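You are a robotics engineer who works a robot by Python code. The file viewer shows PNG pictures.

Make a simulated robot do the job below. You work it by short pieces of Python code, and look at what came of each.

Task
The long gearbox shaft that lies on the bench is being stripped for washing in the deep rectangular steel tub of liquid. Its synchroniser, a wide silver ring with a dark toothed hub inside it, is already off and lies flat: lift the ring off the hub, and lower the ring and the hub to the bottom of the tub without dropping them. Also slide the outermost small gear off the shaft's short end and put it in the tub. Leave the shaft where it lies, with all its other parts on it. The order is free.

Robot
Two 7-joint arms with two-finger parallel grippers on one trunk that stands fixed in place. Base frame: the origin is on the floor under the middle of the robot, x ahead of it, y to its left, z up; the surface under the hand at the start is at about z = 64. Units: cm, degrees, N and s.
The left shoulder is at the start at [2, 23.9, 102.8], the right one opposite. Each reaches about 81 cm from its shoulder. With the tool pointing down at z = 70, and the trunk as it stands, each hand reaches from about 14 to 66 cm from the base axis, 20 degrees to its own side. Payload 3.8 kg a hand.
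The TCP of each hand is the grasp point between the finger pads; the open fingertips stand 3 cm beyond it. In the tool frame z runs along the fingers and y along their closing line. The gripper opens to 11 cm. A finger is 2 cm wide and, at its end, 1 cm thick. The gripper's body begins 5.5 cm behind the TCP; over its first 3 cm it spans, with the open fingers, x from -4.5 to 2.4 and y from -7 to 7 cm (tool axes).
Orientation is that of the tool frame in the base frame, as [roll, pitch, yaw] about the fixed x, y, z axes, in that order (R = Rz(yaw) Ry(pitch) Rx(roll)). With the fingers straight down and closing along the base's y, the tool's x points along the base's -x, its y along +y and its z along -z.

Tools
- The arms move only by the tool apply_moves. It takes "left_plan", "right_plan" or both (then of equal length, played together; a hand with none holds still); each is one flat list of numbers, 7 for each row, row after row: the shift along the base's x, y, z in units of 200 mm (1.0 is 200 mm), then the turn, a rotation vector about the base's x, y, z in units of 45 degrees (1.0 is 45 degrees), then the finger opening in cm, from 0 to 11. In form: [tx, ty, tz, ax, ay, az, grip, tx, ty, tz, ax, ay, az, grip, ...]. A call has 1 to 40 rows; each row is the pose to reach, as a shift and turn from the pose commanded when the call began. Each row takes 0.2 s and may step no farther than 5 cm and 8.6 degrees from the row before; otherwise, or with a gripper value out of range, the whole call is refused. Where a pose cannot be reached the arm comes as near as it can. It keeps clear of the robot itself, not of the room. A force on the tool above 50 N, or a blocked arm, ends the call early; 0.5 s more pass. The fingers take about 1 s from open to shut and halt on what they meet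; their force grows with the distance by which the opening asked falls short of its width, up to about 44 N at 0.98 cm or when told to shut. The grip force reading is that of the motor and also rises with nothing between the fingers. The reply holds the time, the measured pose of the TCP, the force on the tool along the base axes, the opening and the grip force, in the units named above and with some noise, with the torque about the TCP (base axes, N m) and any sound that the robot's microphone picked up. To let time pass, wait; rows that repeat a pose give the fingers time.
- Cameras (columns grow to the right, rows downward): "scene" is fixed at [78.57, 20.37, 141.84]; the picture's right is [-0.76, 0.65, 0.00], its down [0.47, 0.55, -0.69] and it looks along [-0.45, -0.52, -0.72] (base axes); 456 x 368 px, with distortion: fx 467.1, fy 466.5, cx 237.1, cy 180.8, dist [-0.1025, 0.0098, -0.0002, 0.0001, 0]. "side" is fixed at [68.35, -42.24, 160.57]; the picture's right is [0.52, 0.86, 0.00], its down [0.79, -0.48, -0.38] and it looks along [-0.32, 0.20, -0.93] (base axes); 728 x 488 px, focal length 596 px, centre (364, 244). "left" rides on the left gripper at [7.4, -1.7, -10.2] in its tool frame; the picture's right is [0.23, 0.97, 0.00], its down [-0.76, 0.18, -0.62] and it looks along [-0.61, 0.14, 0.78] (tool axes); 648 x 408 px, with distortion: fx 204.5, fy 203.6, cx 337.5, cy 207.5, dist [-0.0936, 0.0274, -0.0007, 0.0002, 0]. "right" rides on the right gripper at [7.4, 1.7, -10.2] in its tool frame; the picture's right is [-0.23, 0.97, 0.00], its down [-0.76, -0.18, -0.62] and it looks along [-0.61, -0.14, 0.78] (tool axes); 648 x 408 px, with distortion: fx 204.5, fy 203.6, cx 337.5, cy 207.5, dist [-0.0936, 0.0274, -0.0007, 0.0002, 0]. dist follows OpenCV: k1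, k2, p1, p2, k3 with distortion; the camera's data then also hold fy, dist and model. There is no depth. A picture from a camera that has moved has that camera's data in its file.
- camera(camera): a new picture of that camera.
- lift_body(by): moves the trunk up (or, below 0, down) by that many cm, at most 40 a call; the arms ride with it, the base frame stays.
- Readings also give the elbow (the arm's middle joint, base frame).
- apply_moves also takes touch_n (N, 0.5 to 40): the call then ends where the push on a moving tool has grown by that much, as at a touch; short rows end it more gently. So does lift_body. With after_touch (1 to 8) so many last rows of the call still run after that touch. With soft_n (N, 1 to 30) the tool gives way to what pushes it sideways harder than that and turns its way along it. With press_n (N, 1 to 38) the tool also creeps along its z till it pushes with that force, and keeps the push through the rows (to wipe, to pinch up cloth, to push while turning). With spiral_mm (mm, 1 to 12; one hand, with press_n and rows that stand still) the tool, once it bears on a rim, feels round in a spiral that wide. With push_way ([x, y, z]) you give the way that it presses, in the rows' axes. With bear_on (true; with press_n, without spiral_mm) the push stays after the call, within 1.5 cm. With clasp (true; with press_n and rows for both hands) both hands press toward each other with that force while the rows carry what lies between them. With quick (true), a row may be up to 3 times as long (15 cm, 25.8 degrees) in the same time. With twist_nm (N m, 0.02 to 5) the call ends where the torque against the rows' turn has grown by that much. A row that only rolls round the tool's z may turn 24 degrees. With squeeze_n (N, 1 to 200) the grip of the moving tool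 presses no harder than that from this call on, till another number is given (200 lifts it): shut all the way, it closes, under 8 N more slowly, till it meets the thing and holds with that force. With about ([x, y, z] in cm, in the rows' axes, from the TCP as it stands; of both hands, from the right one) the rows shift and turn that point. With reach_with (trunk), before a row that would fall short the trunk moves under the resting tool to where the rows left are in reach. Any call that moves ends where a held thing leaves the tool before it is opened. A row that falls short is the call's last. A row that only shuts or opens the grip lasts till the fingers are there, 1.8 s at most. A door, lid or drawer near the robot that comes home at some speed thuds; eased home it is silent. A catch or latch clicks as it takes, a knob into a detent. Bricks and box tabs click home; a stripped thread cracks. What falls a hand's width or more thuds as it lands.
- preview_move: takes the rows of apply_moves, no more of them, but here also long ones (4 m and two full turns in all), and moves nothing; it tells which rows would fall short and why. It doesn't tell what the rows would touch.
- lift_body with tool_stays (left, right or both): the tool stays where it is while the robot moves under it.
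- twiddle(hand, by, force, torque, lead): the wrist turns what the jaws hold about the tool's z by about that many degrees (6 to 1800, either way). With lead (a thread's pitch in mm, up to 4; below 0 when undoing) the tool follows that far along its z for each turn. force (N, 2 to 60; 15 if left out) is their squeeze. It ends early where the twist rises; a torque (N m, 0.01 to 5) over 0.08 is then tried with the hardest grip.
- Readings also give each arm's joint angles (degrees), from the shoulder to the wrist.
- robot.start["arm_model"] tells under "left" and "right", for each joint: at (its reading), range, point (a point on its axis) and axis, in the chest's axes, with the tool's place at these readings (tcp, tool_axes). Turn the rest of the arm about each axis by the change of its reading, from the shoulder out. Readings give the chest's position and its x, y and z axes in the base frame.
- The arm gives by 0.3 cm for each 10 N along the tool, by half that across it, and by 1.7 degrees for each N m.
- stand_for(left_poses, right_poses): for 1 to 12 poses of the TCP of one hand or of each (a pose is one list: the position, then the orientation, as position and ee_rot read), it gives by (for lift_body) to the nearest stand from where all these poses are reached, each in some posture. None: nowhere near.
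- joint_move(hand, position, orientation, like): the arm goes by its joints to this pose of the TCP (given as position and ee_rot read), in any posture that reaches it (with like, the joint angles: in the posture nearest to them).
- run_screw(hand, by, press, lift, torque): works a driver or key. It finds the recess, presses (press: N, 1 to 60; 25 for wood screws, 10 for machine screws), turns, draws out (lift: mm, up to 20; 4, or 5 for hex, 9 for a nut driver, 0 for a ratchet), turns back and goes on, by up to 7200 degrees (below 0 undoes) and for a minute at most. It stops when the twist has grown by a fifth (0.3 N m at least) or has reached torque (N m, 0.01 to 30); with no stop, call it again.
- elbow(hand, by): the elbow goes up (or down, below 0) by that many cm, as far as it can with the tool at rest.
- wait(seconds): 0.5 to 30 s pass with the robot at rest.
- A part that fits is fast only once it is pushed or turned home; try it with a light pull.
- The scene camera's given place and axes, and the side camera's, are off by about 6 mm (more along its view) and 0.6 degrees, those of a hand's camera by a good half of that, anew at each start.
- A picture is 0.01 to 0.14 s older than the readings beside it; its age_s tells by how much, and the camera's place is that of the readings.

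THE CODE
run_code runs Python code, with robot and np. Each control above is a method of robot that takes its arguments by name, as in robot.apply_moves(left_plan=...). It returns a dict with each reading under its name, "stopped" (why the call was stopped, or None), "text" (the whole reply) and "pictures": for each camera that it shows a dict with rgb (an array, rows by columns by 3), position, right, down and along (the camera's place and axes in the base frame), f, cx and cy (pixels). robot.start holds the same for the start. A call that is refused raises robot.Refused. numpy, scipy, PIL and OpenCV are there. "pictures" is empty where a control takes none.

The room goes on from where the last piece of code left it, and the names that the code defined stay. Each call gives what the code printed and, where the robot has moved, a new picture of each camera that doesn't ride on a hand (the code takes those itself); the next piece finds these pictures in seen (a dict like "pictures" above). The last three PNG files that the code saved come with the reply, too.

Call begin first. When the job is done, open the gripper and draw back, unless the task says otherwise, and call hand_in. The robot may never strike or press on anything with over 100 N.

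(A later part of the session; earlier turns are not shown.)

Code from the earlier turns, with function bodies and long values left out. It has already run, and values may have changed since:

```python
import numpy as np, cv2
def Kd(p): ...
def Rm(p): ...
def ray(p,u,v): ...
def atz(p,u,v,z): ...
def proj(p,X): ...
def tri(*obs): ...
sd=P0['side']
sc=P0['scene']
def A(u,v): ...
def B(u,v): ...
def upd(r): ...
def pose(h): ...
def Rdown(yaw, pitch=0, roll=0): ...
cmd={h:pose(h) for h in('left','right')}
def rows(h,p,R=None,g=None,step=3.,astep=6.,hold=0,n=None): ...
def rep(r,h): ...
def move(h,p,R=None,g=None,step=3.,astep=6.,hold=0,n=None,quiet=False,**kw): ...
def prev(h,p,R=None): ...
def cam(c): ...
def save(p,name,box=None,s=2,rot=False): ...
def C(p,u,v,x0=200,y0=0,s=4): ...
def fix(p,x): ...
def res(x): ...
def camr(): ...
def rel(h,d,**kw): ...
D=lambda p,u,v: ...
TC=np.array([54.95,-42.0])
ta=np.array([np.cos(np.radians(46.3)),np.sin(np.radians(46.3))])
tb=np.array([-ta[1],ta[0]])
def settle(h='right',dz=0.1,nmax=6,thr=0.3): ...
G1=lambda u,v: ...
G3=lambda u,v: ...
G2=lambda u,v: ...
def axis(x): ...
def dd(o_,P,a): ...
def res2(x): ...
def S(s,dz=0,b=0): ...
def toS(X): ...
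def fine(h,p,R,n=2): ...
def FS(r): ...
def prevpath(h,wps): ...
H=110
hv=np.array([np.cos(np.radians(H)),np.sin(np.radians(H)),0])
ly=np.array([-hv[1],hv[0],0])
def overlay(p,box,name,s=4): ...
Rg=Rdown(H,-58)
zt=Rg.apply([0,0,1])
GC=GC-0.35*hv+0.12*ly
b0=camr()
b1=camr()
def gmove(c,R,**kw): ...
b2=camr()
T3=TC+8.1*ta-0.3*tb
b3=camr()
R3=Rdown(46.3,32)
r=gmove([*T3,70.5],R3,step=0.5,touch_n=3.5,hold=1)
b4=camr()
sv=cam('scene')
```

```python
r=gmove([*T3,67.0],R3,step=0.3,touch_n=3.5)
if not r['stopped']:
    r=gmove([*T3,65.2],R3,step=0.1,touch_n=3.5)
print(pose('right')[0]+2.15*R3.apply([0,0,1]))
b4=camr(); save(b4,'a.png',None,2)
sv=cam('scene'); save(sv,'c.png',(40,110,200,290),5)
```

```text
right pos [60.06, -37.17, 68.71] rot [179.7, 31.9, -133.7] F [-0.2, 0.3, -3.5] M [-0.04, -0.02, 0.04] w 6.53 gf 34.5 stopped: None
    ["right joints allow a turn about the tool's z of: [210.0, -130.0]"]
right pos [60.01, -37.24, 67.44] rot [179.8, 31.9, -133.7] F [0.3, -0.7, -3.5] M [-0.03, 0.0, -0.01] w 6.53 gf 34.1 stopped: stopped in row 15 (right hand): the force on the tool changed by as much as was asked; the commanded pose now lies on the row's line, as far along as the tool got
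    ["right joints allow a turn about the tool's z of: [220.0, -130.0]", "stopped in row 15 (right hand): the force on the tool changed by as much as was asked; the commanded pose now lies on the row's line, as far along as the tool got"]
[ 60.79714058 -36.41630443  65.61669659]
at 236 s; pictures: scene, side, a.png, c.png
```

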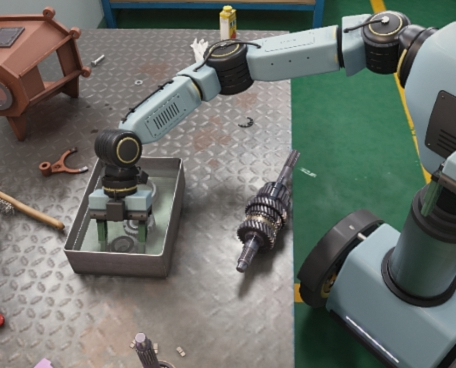

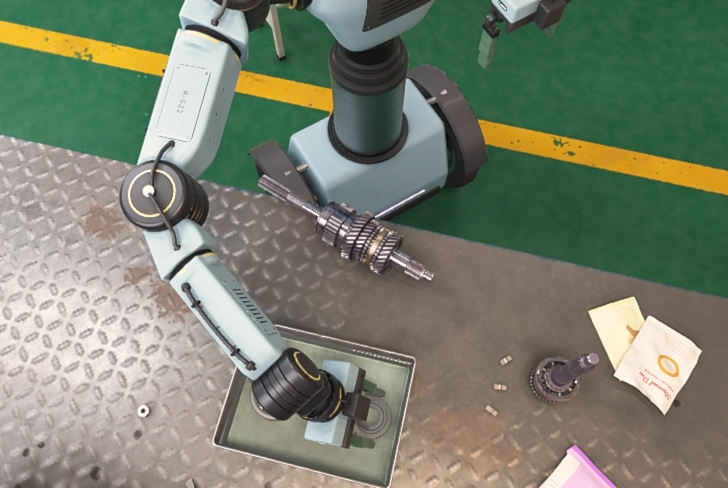

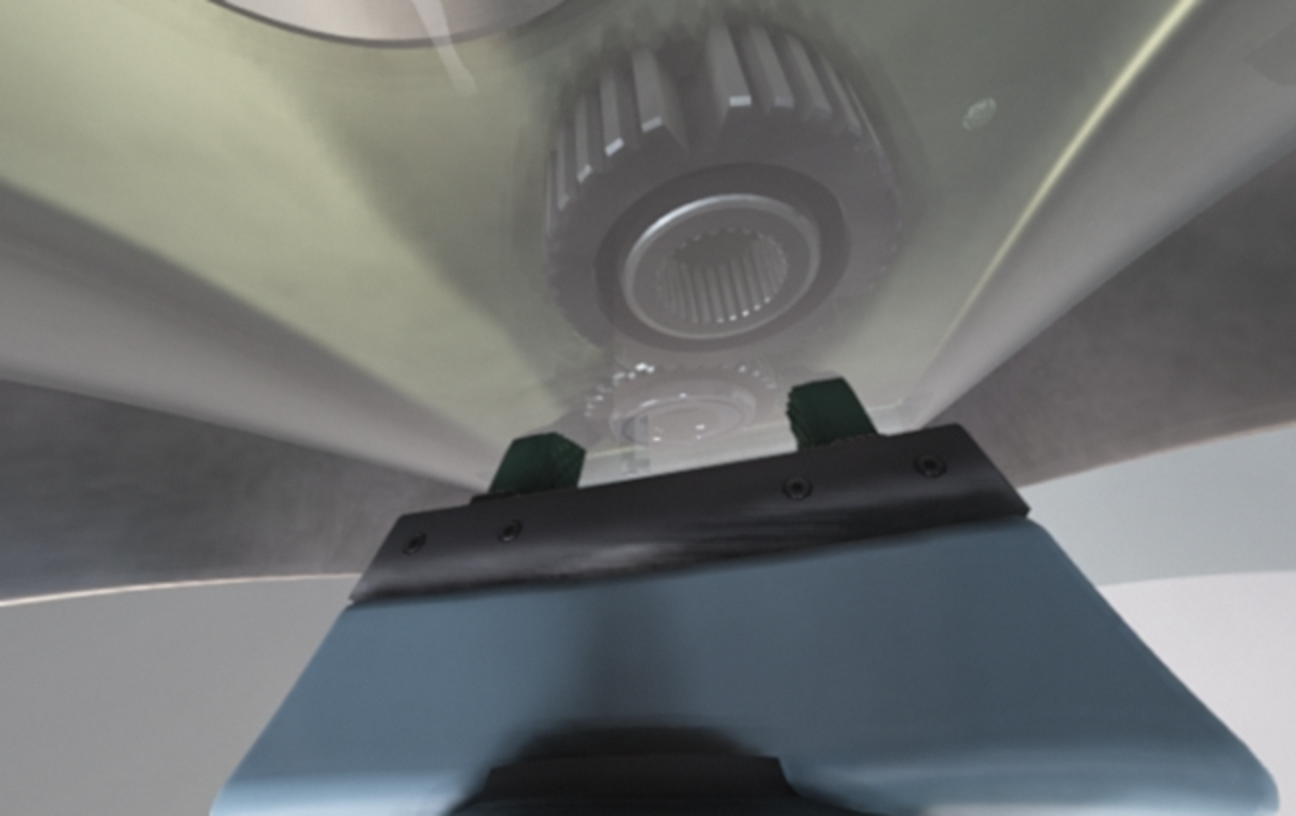

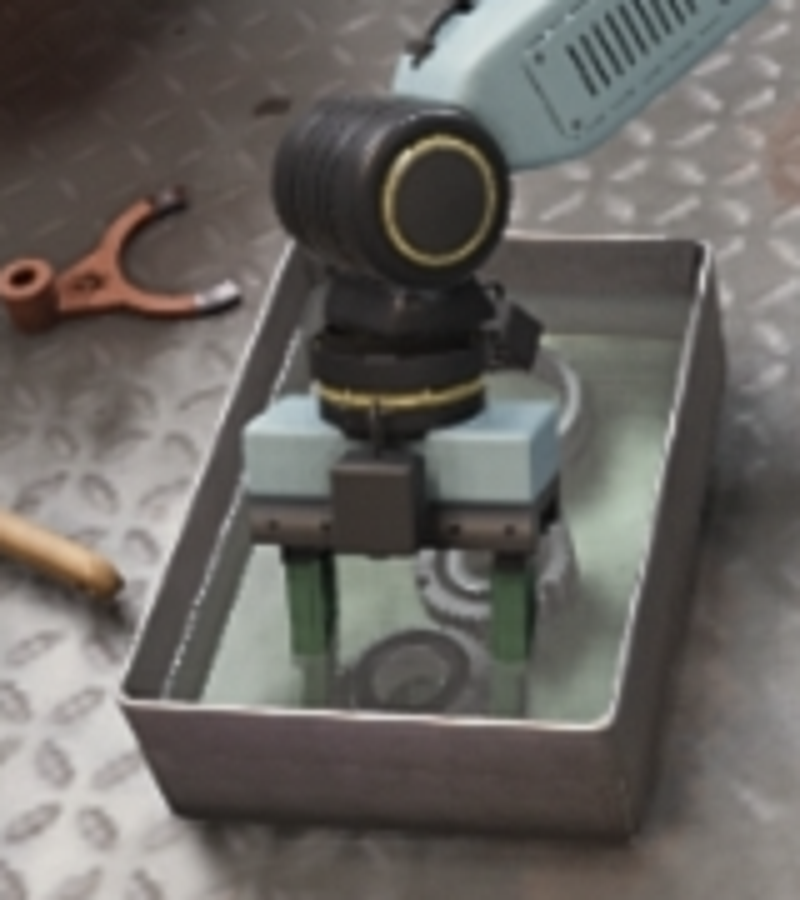

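```python
ok=settle(dz=0.07,thr=-0.8)
print(ok)
if ok:
    rel('right',[0,0,0],g=7.2,hold=3)
    rel('right',[0,0,0],g=8.4,hold=3)
    rel('right',[0,0,5],step=0.4,touch_n=5)
    rel('right',[0,0,8],step=1.0,hold=1)
    upd(robot.wait(seconds=3))
    cmd['right']=pose('right')
    move('right',[*(TC+3*ta),84],Rdown(46.3),g=11,astep=4,hold=3)
    b4=camr(); save(b4,'a.png',None,2)
```

```text
[60.04, -37.23, 67.43] [1.5, 0.7, -0.7] None
True
right pos [60.05, -36.93, 67.35] rot [180.0, 32.2, -133.7] F [0.3, 0.4, 2.6] M [0.0, 0.02, -0.04] w 7.23 gf 0.0 stopped: None
    ["right joints allow a turn about the tool's z of: [220.0, -130.0]"]
right pos [60.0, -37.12, 67.49] rot [180.0, 32.3, -133.7] F [-0.3, -0.7, 2.4] M [0.02, 0.02, -0.02] w 8.43 gf 0.0 stopped: None
    ["right joints allow a turn about the tool's z of: [220.0, -130.0]"]
right pos [59.96, -37.09, 72.4] rot [180.0, 32.2, -133.7] F [-0.2, -0.8, -0.2] M [0.0, -0.02, 0.01] w 8.43 gf 0.0 stopped: None
    ["right joints allow a turn about the tool's z of: [210.0, -130.0]"]
right pos [59.88, -37.01, 80.44] rot [180.0, 32.2, -133.7] F [0.4, 0.5, 0.1] M [0.0, 0.0, -0.05] w 8.43 gf 0.1 stopped: None
    ["right joints allow a turn about the tool's z of: [210.0, -130.0]"]
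right pos [57.11, -39.86, 84.0] rot [-179.6, -0.1, -133.6] F [-0.7, -0.1, 0.4] M [0.0, -0.02, -0.01] w 11.0 gf 0.1 stopped: None
    ["right joints allow a turn about the tool's z of: [200.0, -130.0]"]
at 250 s; pictures: scene, side, a.png
```

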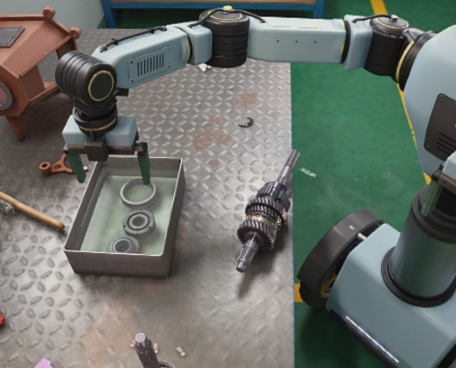

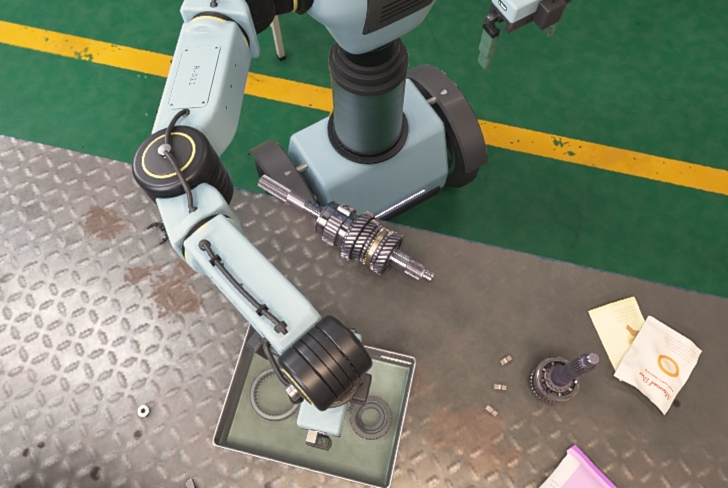

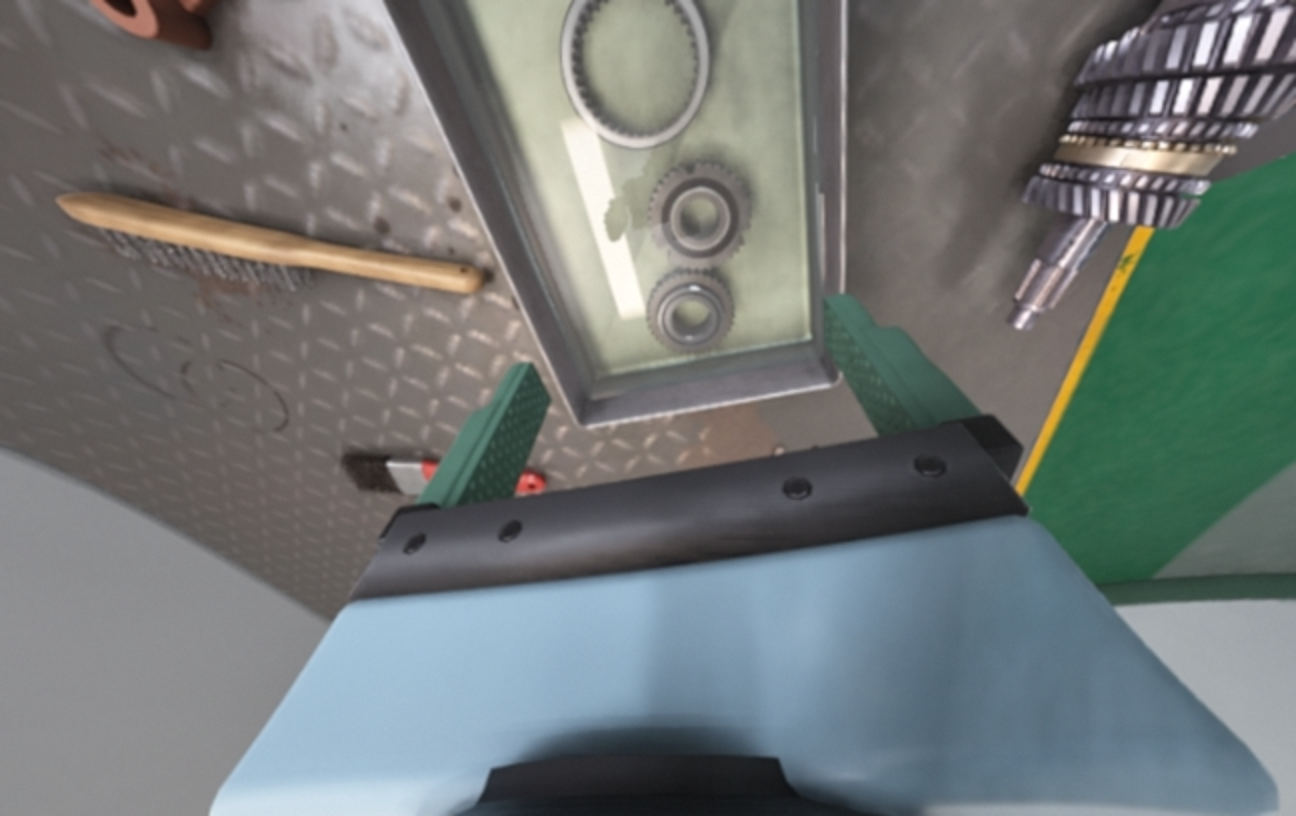

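```python
r=upd(robot.lift_body(by=7)); cmd['right']=pose('right'); cmd['left']=pose('left'); print(r['right_position'],r['stopped'])
prev('right',[32.4,-46,95],Rdown(0))
move('right',[32.4,-46,95],Rdown(0),step=2,astep=4,hold=2)
upd(robot.wait(seconds=2))
e=cam('side'); e2=cam('scene')
save(np.hstack([sd['rgb'][150:488,200:620],e['rgb'][150:488,200:620]]),'a.png',None,2)
save(np.hstack([sc['rgb'],e2['rgb']]),'b.png',None,2)
g=lambda im:cv2.cvtColor(np.ascontiguousarray(im),cv2.COLOR_RGB2GRAY).astype(np.float32)
for n,(x0,y0,x1,y1) in {'shaft mid':(315,200,385,265),'shaft tip':(412,262,440,286),'tub corner':(395,345,425,375),'tub corner2':(205,430,230,455),'standing':(530,350,600,405),'keys':(482,350,516,420)}.items():
    m=cv2.matchTemplate(g(e['rgb'])[y0-8:y1+8,x0-8:x1+8],g(sd['rgb'])[y0:y1,x0:x1],cv2.TM_CCOEFF_NORMED)
    _,v,_,l=cv2.minMaxLoc(m);print(n,'shift px',l[0]-8,l[1]-8,round(v,2))
```

```text
[57.08, -39.98, 90.92] None
every row is in reach
right pos [32.45, -45.87, 95.11] rot [179.6, 0.1, -179.9] F [0.1, -0.3, 0.1] M [-0.05, 0.01, -0.04] w 11.0 gf 0.1 stopped: None
    ["right joints allow a turn about the tool's z of: [140.0, -200.0]"]
shaft mid shift px 0 0 0.98
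shaft tip shift px 0 0 0.96
tub corner shift px 0 0 0.73
tub corner2 shift px 0 0 0.99
standing shift px 0 0 1.0
keys shift px 0 0 1.0
at 256 s; pictures: scene, side, a.png, b.png
```

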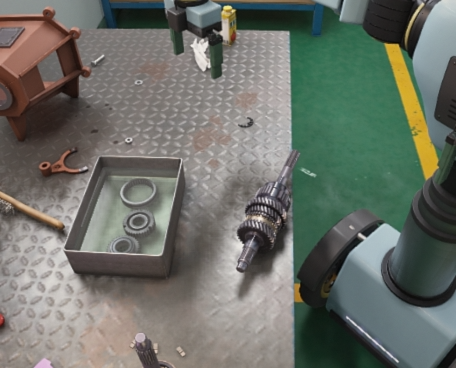

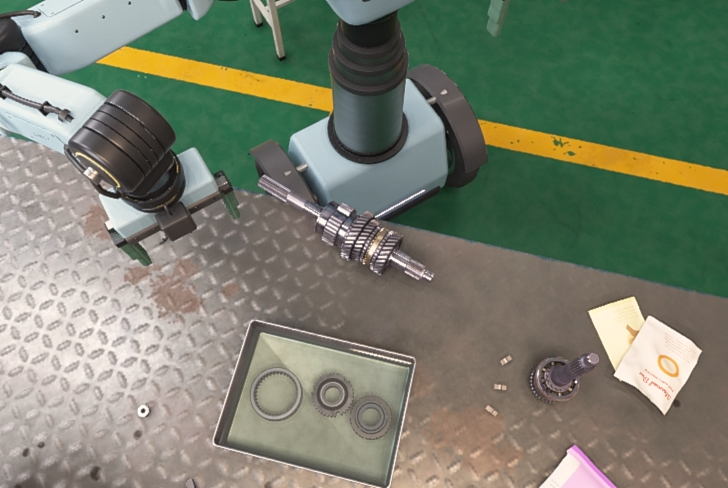

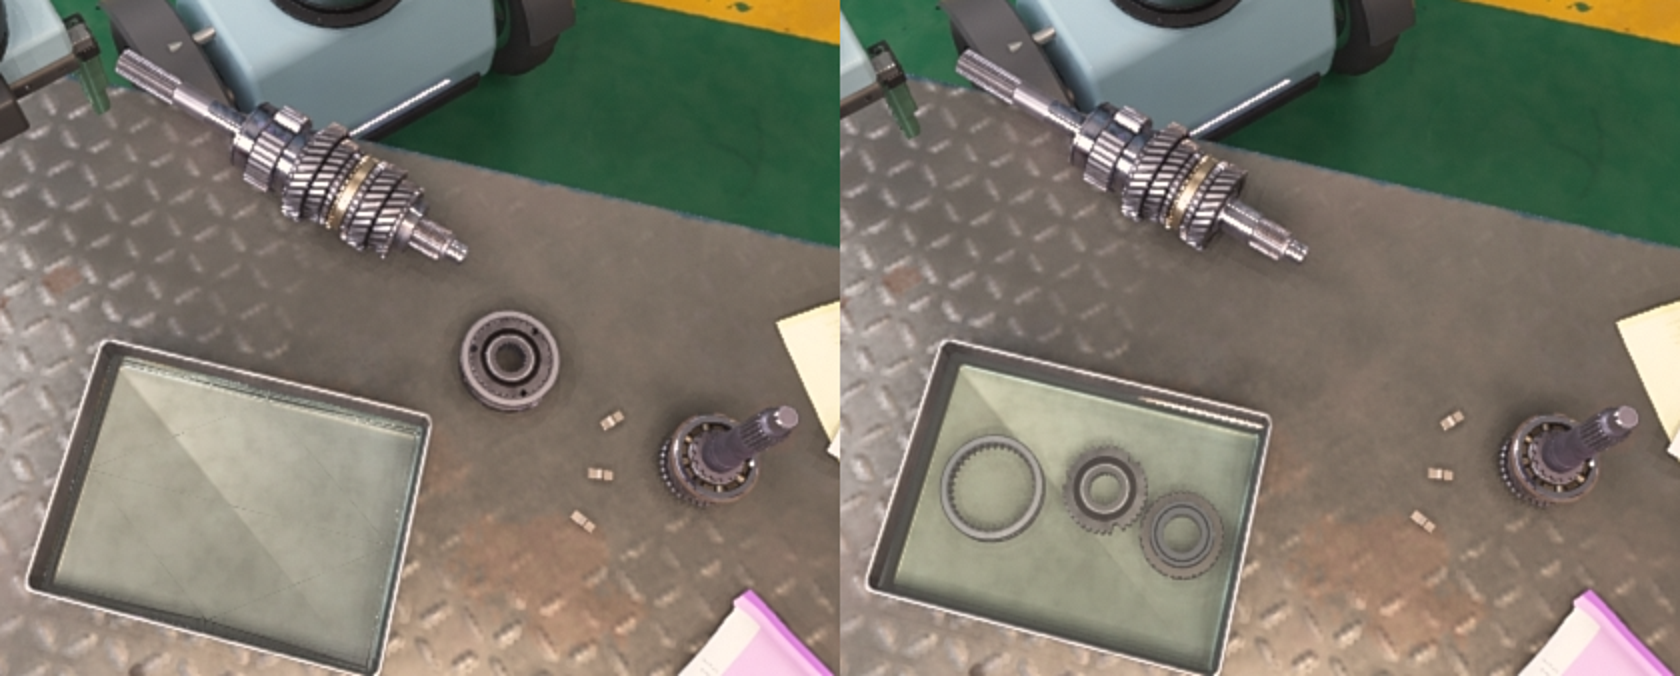

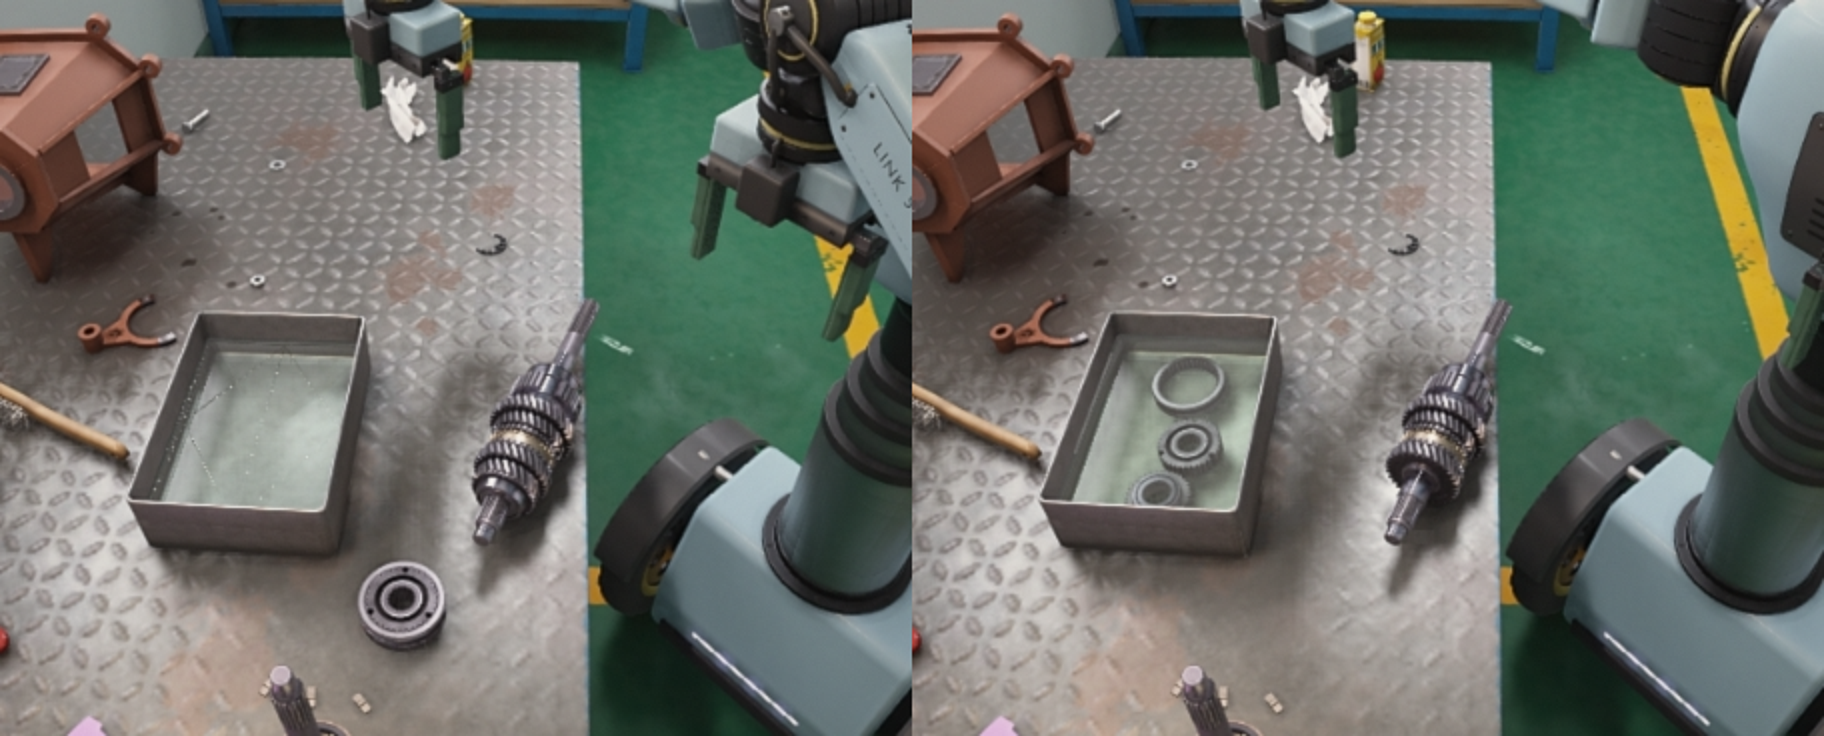

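Request:
hand_in()

```text
Handed in.
```

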